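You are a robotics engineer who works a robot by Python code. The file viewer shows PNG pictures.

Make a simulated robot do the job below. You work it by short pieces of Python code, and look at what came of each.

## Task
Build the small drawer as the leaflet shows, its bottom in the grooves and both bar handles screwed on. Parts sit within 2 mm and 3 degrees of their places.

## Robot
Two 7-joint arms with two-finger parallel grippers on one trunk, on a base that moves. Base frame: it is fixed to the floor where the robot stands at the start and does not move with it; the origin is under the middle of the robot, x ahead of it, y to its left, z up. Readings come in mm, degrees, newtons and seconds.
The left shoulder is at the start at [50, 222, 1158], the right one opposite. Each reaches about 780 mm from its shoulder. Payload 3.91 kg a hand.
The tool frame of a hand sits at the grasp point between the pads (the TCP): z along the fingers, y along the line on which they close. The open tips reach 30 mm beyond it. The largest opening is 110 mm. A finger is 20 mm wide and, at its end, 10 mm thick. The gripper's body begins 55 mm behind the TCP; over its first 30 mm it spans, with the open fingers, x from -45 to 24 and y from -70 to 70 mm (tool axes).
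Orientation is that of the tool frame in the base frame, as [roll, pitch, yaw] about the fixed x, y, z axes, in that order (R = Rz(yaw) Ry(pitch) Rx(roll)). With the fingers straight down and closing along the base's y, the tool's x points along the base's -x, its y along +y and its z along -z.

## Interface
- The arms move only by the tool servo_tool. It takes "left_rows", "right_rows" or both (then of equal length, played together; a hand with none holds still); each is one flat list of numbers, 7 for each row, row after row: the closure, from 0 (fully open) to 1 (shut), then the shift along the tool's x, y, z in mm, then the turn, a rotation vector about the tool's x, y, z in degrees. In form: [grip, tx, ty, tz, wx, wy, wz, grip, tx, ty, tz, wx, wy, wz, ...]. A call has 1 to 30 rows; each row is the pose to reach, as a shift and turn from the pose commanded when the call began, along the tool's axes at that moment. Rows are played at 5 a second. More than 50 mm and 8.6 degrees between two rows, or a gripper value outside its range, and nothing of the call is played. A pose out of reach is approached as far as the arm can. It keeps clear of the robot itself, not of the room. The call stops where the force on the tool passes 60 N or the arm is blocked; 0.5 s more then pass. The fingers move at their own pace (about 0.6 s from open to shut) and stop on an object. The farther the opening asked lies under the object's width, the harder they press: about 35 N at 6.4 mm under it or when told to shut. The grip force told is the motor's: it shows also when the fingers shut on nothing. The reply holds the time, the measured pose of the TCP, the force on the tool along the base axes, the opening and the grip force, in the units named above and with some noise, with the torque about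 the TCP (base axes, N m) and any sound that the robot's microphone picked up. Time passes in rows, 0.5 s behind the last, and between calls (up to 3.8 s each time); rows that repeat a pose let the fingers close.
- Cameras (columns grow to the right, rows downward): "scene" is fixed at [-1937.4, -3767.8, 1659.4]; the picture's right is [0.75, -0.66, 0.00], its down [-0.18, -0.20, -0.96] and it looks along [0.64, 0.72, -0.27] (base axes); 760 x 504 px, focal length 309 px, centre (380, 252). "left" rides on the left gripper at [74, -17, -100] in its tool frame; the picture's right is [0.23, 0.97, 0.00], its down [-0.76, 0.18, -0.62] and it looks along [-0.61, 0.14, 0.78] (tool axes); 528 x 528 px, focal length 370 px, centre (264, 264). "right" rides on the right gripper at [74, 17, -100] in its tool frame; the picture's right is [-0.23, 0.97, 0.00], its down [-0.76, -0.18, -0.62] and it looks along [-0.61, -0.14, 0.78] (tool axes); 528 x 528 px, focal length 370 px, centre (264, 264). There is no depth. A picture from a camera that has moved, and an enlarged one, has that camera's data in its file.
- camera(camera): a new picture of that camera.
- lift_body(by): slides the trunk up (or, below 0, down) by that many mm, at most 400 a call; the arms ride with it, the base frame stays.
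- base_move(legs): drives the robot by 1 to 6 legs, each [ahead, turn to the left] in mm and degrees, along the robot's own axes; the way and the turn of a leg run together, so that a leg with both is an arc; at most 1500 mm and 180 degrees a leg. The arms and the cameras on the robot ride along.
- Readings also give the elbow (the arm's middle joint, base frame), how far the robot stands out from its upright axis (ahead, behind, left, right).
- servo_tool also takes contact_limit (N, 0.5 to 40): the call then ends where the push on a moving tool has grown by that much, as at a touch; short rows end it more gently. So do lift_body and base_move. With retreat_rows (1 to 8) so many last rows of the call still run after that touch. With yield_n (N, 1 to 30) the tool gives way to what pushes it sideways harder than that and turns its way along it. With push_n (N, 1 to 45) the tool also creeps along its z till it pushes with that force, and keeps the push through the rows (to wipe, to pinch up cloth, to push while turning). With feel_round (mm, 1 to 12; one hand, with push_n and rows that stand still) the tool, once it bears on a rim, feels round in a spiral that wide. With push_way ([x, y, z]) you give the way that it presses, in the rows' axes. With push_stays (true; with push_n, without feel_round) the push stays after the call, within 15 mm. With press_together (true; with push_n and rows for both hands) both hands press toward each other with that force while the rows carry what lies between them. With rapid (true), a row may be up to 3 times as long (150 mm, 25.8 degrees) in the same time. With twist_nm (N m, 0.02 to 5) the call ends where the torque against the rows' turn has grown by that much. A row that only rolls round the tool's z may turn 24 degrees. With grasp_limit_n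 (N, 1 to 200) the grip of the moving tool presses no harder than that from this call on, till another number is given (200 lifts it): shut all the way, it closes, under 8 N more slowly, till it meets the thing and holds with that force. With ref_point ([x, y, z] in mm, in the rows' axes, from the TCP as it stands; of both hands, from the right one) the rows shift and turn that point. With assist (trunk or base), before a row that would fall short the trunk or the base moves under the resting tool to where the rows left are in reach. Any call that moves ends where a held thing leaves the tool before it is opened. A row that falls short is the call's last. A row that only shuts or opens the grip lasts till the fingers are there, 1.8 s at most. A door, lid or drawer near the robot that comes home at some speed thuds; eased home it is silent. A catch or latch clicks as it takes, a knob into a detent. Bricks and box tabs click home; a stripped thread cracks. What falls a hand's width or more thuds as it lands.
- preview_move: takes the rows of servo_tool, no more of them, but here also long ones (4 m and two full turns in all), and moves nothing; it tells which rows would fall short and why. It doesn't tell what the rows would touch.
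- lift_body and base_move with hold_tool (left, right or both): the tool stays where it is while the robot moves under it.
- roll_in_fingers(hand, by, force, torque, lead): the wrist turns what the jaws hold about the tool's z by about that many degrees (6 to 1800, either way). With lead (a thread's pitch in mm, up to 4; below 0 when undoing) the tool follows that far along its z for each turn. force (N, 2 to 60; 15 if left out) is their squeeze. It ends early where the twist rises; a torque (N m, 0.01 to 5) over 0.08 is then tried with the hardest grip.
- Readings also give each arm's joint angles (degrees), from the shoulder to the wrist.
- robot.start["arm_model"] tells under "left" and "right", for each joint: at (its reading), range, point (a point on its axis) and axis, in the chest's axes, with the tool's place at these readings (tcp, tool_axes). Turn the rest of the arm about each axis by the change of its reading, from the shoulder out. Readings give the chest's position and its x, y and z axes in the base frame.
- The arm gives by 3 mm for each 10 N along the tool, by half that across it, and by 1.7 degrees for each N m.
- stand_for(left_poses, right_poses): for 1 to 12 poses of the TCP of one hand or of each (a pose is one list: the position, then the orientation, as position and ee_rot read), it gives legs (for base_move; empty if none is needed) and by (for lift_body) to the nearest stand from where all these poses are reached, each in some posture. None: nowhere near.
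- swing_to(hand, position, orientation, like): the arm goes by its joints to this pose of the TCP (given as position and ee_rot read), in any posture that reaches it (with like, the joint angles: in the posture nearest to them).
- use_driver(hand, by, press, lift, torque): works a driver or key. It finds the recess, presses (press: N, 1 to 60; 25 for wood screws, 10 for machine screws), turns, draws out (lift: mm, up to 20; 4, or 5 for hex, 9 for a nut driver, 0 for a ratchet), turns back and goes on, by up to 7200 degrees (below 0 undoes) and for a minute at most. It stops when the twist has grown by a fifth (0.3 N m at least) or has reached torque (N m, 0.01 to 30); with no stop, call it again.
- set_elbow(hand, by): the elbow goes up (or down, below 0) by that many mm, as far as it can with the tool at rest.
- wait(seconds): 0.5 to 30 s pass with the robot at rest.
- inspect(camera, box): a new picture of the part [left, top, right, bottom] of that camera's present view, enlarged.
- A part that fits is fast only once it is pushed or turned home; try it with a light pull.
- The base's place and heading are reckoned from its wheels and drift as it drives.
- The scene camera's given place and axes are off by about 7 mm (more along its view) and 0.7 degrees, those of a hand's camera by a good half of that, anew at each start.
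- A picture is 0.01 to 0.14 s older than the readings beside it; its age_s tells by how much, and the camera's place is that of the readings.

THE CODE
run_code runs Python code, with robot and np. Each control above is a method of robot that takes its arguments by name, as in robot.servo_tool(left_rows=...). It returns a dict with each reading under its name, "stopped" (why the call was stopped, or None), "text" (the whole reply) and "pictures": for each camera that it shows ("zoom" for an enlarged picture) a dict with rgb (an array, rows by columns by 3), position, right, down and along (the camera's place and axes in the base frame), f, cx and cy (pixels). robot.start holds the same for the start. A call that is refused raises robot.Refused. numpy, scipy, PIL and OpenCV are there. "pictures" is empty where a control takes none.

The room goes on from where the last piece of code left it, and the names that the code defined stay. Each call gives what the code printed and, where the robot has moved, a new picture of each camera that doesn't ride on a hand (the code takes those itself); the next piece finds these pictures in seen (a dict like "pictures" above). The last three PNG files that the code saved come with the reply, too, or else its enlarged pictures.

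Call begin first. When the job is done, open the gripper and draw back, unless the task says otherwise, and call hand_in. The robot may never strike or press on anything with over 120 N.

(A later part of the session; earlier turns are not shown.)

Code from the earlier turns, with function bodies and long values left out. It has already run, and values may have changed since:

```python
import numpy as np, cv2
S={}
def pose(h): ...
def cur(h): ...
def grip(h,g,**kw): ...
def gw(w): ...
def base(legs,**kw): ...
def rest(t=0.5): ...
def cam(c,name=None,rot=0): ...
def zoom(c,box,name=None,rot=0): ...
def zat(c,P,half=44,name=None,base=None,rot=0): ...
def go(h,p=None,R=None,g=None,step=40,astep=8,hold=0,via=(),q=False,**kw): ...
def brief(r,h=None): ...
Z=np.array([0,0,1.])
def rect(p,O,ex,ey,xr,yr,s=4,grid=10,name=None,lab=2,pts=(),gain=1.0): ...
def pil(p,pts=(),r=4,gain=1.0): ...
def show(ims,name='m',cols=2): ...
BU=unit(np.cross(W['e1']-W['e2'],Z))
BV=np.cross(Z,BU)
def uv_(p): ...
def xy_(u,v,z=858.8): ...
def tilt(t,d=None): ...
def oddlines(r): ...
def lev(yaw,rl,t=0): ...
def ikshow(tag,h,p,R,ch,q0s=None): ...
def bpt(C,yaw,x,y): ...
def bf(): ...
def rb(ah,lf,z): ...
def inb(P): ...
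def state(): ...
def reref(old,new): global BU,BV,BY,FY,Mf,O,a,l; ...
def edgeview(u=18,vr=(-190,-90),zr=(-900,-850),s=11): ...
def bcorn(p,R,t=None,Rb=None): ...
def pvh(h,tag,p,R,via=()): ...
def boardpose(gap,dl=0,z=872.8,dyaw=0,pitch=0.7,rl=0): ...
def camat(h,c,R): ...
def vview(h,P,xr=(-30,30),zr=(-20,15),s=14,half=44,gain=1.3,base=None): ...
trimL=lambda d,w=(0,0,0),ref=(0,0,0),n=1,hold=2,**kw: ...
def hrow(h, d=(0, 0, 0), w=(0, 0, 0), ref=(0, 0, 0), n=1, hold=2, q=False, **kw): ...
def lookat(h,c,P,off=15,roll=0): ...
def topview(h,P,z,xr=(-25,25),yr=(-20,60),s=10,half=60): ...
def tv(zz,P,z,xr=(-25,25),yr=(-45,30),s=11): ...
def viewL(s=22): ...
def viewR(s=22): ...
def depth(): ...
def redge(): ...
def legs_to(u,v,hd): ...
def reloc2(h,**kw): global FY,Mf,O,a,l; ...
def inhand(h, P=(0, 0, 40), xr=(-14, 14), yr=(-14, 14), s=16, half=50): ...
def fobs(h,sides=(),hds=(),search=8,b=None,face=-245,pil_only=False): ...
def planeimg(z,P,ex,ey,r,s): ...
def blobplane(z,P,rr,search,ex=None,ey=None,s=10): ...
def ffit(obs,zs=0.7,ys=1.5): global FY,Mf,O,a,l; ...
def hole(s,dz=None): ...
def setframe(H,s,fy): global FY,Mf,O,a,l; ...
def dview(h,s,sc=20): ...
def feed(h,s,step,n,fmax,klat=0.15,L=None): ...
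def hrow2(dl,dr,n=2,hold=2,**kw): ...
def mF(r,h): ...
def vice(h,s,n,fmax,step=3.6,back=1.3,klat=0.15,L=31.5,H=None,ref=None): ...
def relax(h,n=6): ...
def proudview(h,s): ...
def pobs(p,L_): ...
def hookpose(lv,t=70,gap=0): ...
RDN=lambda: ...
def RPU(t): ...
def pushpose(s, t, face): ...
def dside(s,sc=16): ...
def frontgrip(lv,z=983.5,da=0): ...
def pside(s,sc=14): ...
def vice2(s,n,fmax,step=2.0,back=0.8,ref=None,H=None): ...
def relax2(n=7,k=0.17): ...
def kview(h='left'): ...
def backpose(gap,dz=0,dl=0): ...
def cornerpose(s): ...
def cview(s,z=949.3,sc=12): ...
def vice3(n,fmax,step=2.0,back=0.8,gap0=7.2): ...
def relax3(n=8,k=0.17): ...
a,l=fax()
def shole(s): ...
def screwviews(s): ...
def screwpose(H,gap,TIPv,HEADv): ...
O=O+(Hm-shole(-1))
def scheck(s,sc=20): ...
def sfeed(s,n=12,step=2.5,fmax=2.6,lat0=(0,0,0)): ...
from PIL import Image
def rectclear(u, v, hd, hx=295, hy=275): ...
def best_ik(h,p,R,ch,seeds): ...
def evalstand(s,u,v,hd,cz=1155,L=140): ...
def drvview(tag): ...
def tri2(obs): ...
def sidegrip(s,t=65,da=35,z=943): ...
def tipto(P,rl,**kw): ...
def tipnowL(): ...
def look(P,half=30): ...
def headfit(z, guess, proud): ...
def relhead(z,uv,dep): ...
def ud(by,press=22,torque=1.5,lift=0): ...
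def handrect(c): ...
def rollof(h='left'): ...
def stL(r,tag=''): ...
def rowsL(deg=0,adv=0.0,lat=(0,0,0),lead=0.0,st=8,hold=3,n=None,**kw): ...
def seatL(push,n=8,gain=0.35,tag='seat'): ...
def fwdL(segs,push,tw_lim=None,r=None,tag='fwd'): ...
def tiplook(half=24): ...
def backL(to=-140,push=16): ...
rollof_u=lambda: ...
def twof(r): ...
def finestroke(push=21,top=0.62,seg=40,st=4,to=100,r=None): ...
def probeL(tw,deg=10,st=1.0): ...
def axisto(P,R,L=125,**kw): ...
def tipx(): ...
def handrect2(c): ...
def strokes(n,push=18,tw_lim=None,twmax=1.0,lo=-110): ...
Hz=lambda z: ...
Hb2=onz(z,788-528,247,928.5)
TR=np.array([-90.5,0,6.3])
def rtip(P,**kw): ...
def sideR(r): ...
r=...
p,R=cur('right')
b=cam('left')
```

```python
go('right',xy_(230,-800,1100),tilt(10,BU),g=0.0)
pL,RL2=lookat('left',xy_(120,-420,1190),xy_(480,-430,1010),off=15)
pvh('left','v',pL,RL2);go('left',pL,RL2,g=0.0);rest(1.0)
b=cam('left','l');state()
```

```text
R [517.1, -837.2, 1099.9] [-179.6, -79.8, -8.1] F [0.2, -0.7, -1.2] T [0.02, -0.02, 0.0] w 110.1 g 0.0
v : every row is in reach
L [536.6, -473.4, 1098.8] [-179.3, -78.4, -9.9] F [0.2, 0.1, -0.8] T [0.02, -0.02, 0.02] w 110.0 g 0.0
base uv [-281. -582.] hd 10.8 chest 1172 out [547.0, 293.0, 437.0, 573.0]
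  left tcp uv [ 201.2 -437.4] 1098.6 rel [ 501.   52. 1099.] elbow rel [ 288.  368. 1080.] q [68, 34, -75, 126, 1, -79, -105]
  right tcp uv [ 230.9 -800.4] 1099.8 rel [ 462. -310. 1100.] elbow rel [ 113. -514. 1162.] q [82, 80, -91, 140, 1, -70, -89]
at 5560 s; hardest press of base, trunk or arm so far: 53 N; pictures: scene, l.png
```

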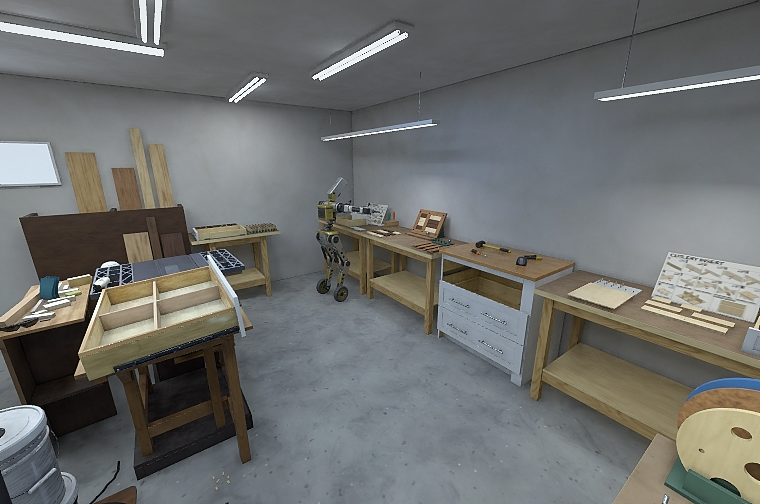

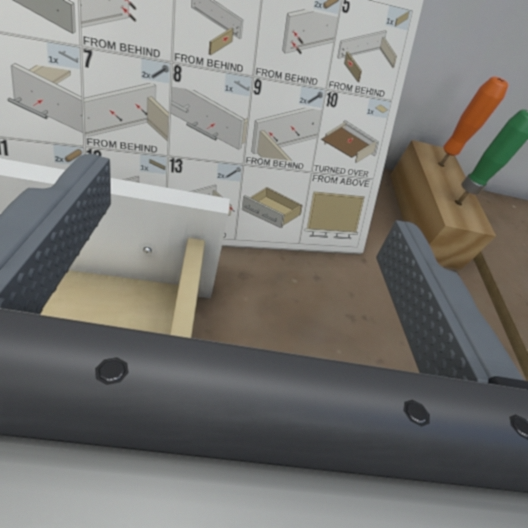

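```python
zl=zoom('left',[160,150,380,260])
Pc=O+Z*0;print(uv_(O),O[2])
p1=O-a*50;p1[2]=1150;R1=tilt(40)
pvh('left','top',p1,R1);go('left',p1,R1);rest(1.0)
b=cam('left');show([zl,b],'m');state()
```

```text
[ 338.88 -231.65] 926.05
top : every row is in reach
L [649.7, -282.4, 1151.4] [-180.0, -49.9, -6.9] F [-0.1, 1.1, -0.1] T [-0.01, -0.01, -0.03] w 110.0 g 0.1
base uv [-281. -582.] hd 10.8 chest 1172 out [664.0, 293.0, 497.0, 573.0]
  left tcp uv [ 287.7 -233.3] 1151.3 rel [ 624.  236. 1151.] elbow rel [ 268.  426. 1166.] q [87, 46, -66, 89, 61, -69, -148]
  right tcp uv [ 230.9 -800.4] 1099.8 rel [ 462. -310. 1100.] elbow rel [ 113. -514. 1162.] q [82, 80, -91, 140, 1, -70, -89]
at 5562 s; hardest press of base, trunk or arm so far: 53 N; pictures: scene, m.png
```

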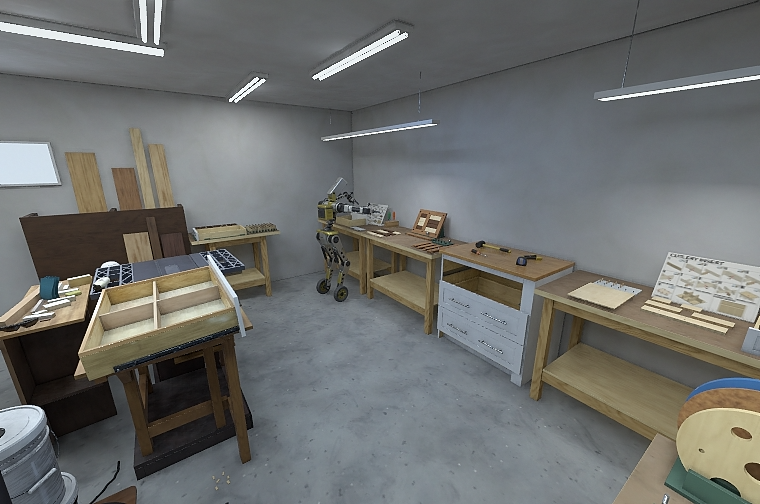

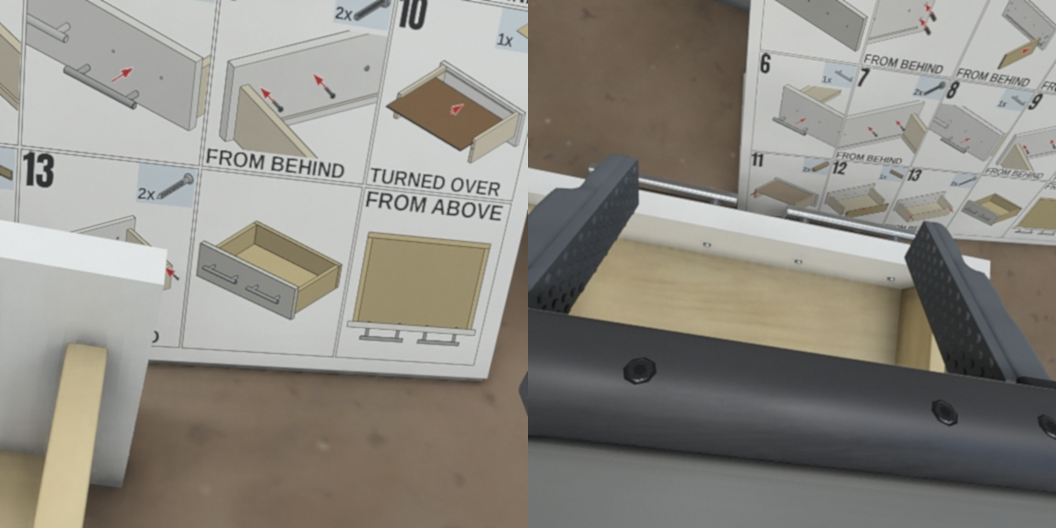

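```python
p1=O-a*70;p1[2]=1160;R1=tilt(68)
pvh('left','top',p1,R1);go('left',p1,R1);rest(1.0)
b=cam('left')
Oz=lambda z:np.array([O[0],O[1],z])
im=rect(b,Oz(949.3),-l,-a,(-240,240),(-80,290),2,20,lab=2)
show([im,b],'m');state()
```

```text
top : every row is in reach
L [630.7, -280.1, 1163.1] [-179.8, -22.0, -6.6] F [-0.8, 0.2, 0.1] T [-0.01, -0.01, 0.01] w 110.0 g 0.0
base uv [-281. -582.] hd 10.8 chest 1172 out [658.0, 293.0, 442.0, 573.0]
  left tcp uv [ 268.5 -232.8] 1163.0 rel [ 605.  240. 1163.] elbow rel [ 305.  375. 1212.] q [97, 34, -68, 66, 76, -96, -160]
  right tcp uv [ 230.9 -800.5] 1099.8 rel [ 462. -310. 1100.] elbow rel [ 113. -514. 1162.] q [82, 80, -91, 140, 1, -70, -89]
at 5565 s; hardest press of base, trunk or arm so far: 53 N; pictures: scene, m.png
```

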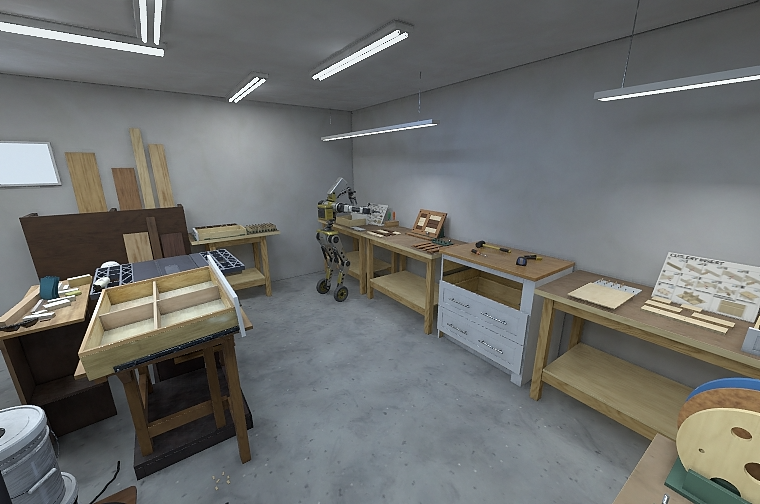

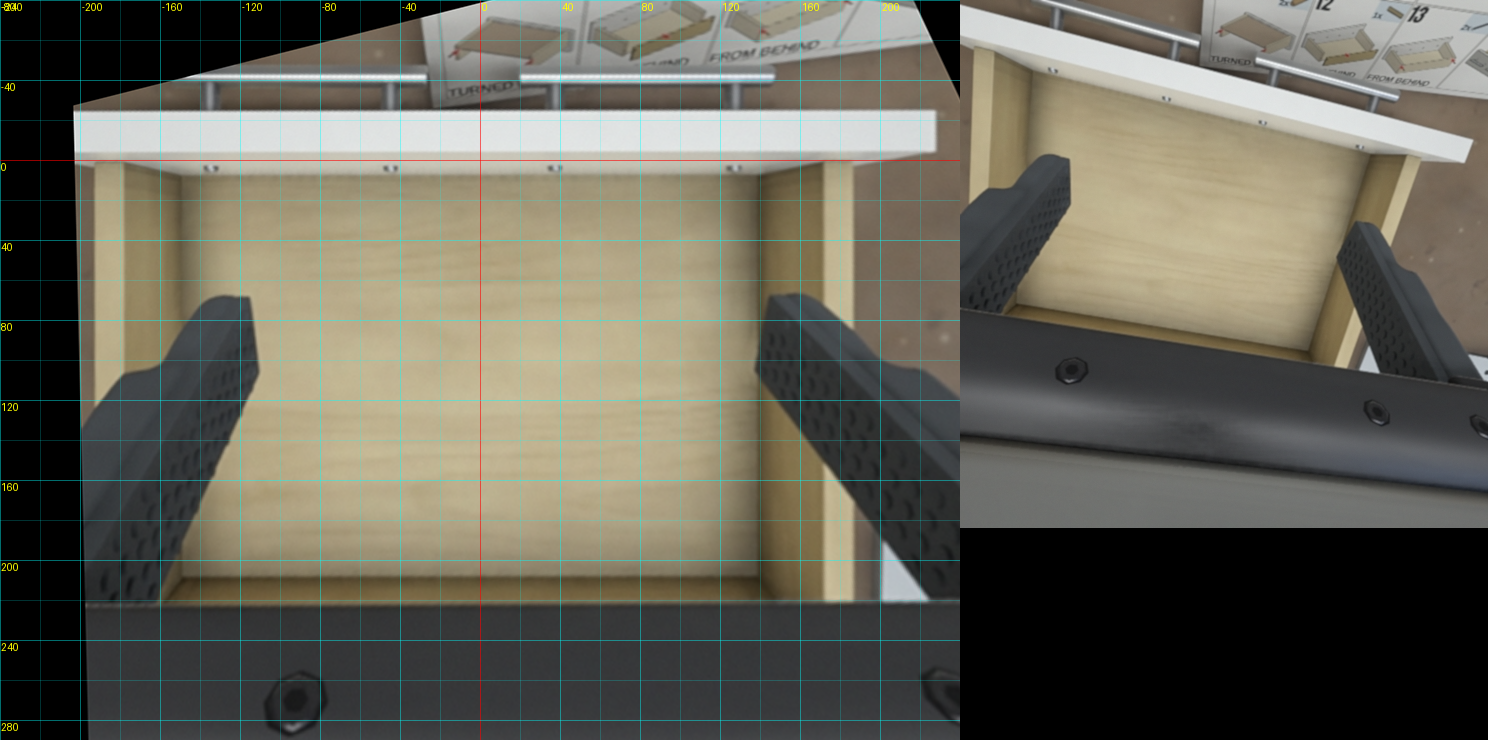

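```python
ims=[]
for s in (1,-1):
    P=O+l*182.5*s+l*3;P[2]=949.3
    zz=zat('left',P,half=40,base=b);ims.append(rect(zz,P,-l,-a,(-22,22),(-15,25),10,5,lab=2))
for lv in (100,-100):
    P=O+l*lv+a*28;P[2]=935
    ims.append(pil(zat('left',P,half=85,base=b)))
show(ims,'m')
import os
old=Image.open('sc.png') if os.path.exists('sc.png') else Image.open('/tmp/sc.png')
old=old.copy()
zn=zoom('scene',[330,140,530,300])
A=np.asarray(old.convert('RGB'))[170:330,60:330];B=np.asarray(zn['rgb'])[170:330,60:330]
Image.fromarray(np.vstack([A,B]).astype(np.uint8)).resize((810,960),Image.LANCZOS).save('/tmp/cmp.png')
```

```text
at 5565 s; hardest press of base, trunk or arm so far: 53 N; pictures: m.png, cmp.png
```

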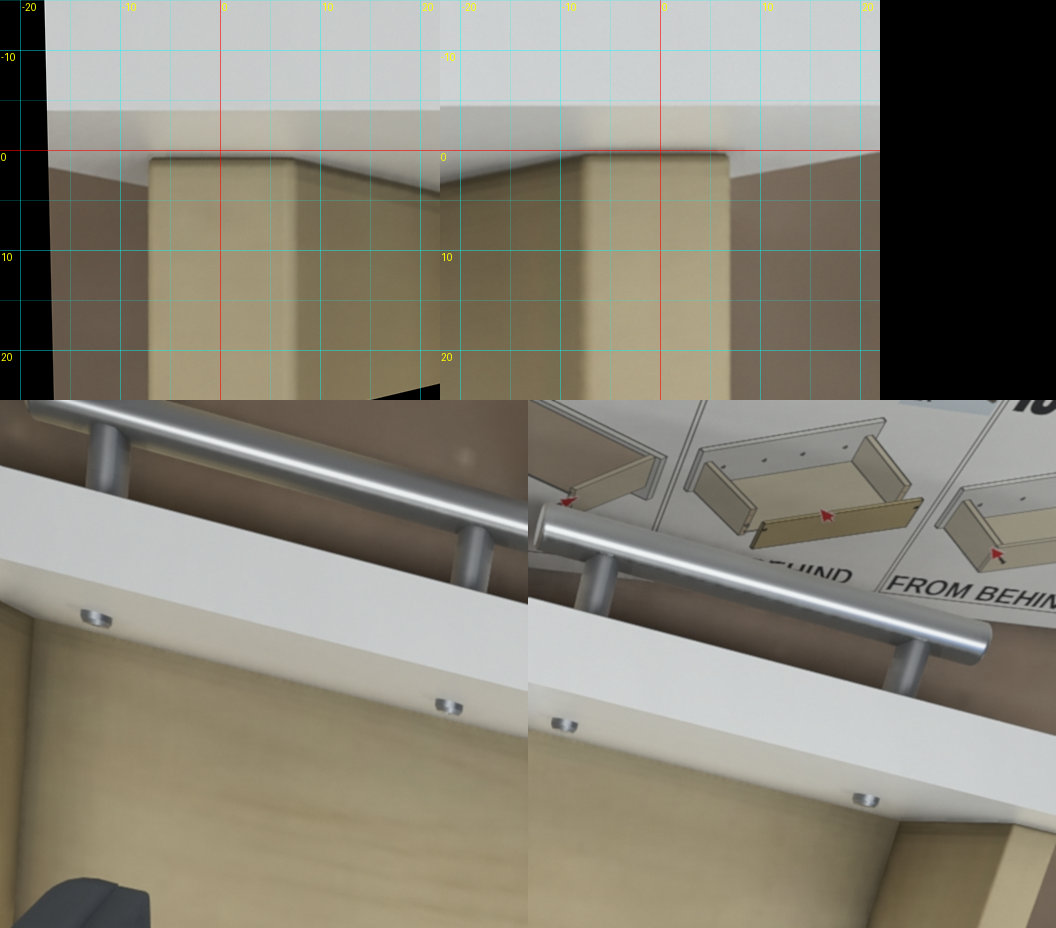

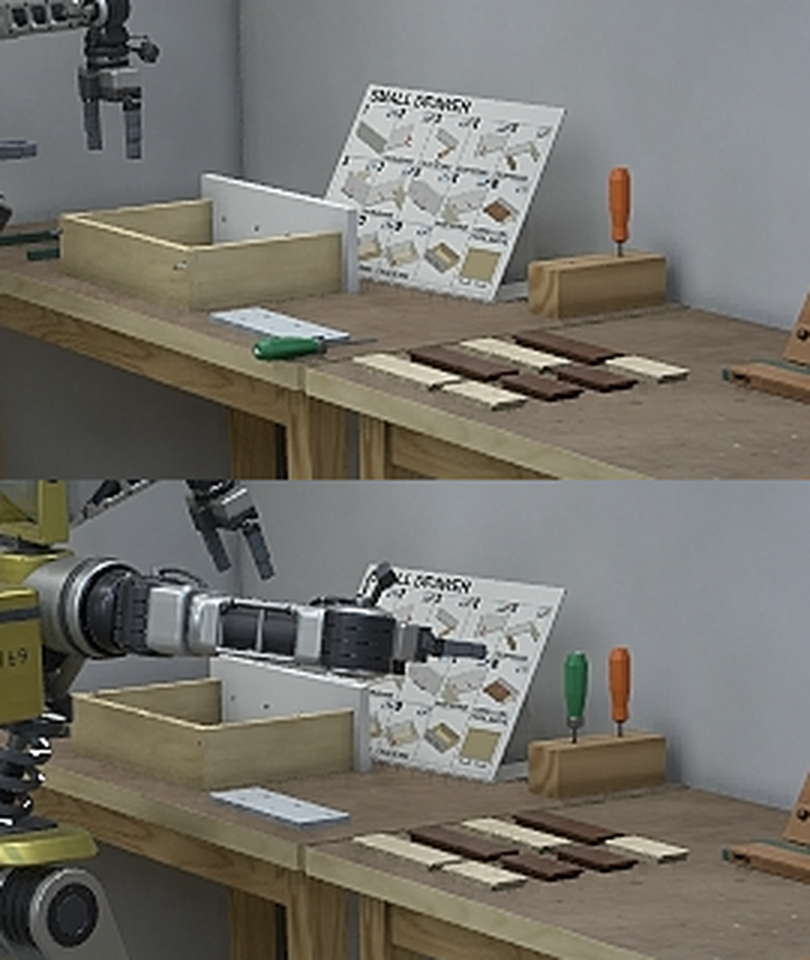

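```python
go('left',xy_(180,-270,1150),tilt(35),g=0.0)
r=base([[-220,0]]);state()
rest(2.0);b=cam('left');c=cam('right');zn=zoom('scene',[330,170,430,250])
show([b,c],'m'); pil(zn).save('/tmp/fin.png'); print(S['left_gripper_width'], S['right_gripper_width'], S['stops so far'])
```

```text
L [537.1, -303.7, 1153.7] [-179.8, -55.1, -6.7] F [-0.1, -0.3, 0.6] T [0.02, 0.06, -0.01] w 110.0 g 0.0
L [321.3, -315.0, 1153.6] [-179.8, -55.0, -6.9] F [0.3, -0.2, 0.2] T [0.02, -0.02, 0.0] w 110.0 g 0.1
R [298.9, -850.2, 1100.5] [-179.5, -79.6, -8.5] F [-0.9, -0.2, -0.1] T [0.01, -0.02, -0.01] w 110.1 g 0.1
base [-181.7, -561.0, 2.6] [-179.3, -563.9, 1171.5] [552.0, 293.0, 543.0, 573.0]
base uv [-499. -620.] hd 10.3 chest 1172 out [552.0, 293.0, 543.0, 573.0]
  left tcp uv [ -33.4 -309.1] 1153.6 rel [ 514.  223. 1154.] elbow rel [ 210.  474. 1160.] q [83, 61, -62, 121, 57, -74, -130]
  right tcp uv [  16.3 -842.4] 1100.5 rel [ 467. -311. 1100.] elbow rel [ 123. -518. 1156.] q [82, 80, -91, 140, 1, -70, -89]
110.0 110.1 6, the hardest at 110 N
at 5570 s; hardest press of base, trunk or arm so far: 53 N; pictures: scene, m.png, fin.png
```

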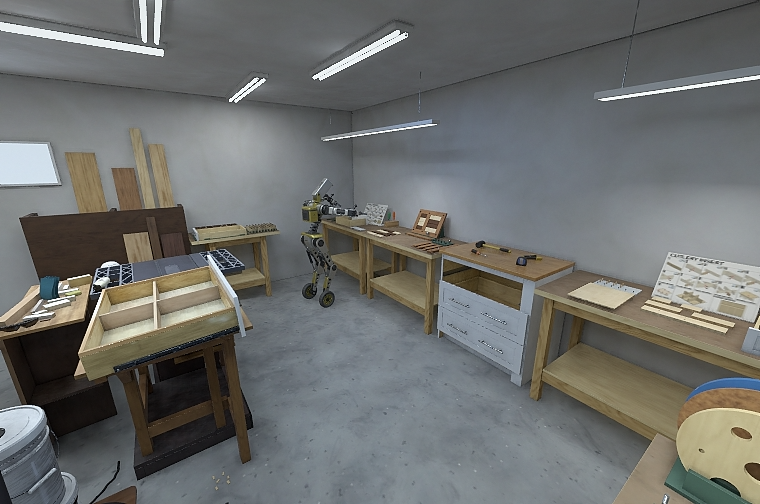

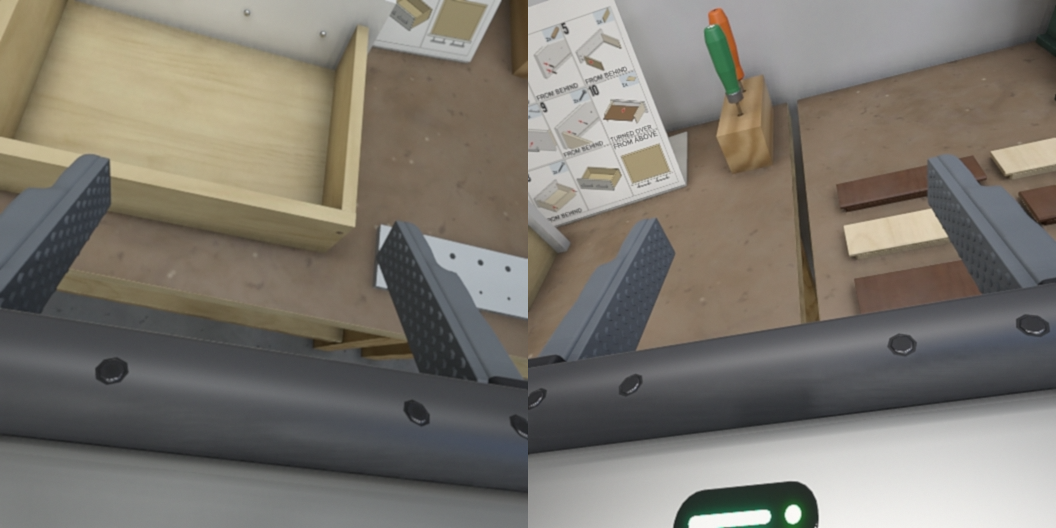

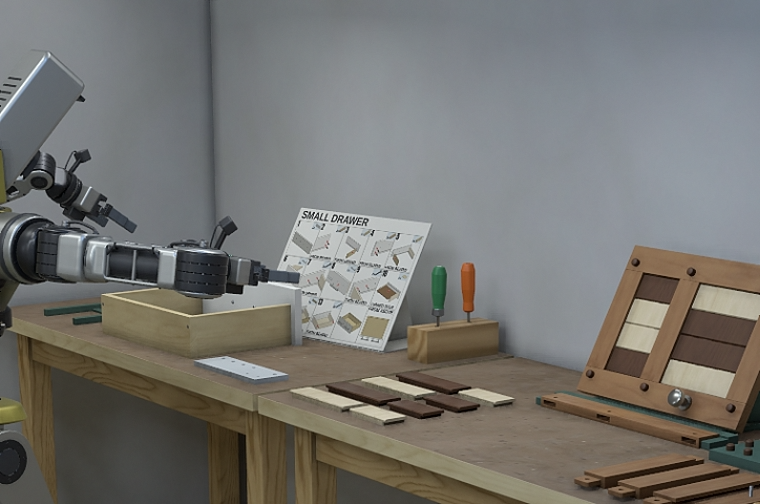

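Request:
hand_in()

```text
Handed in.
```

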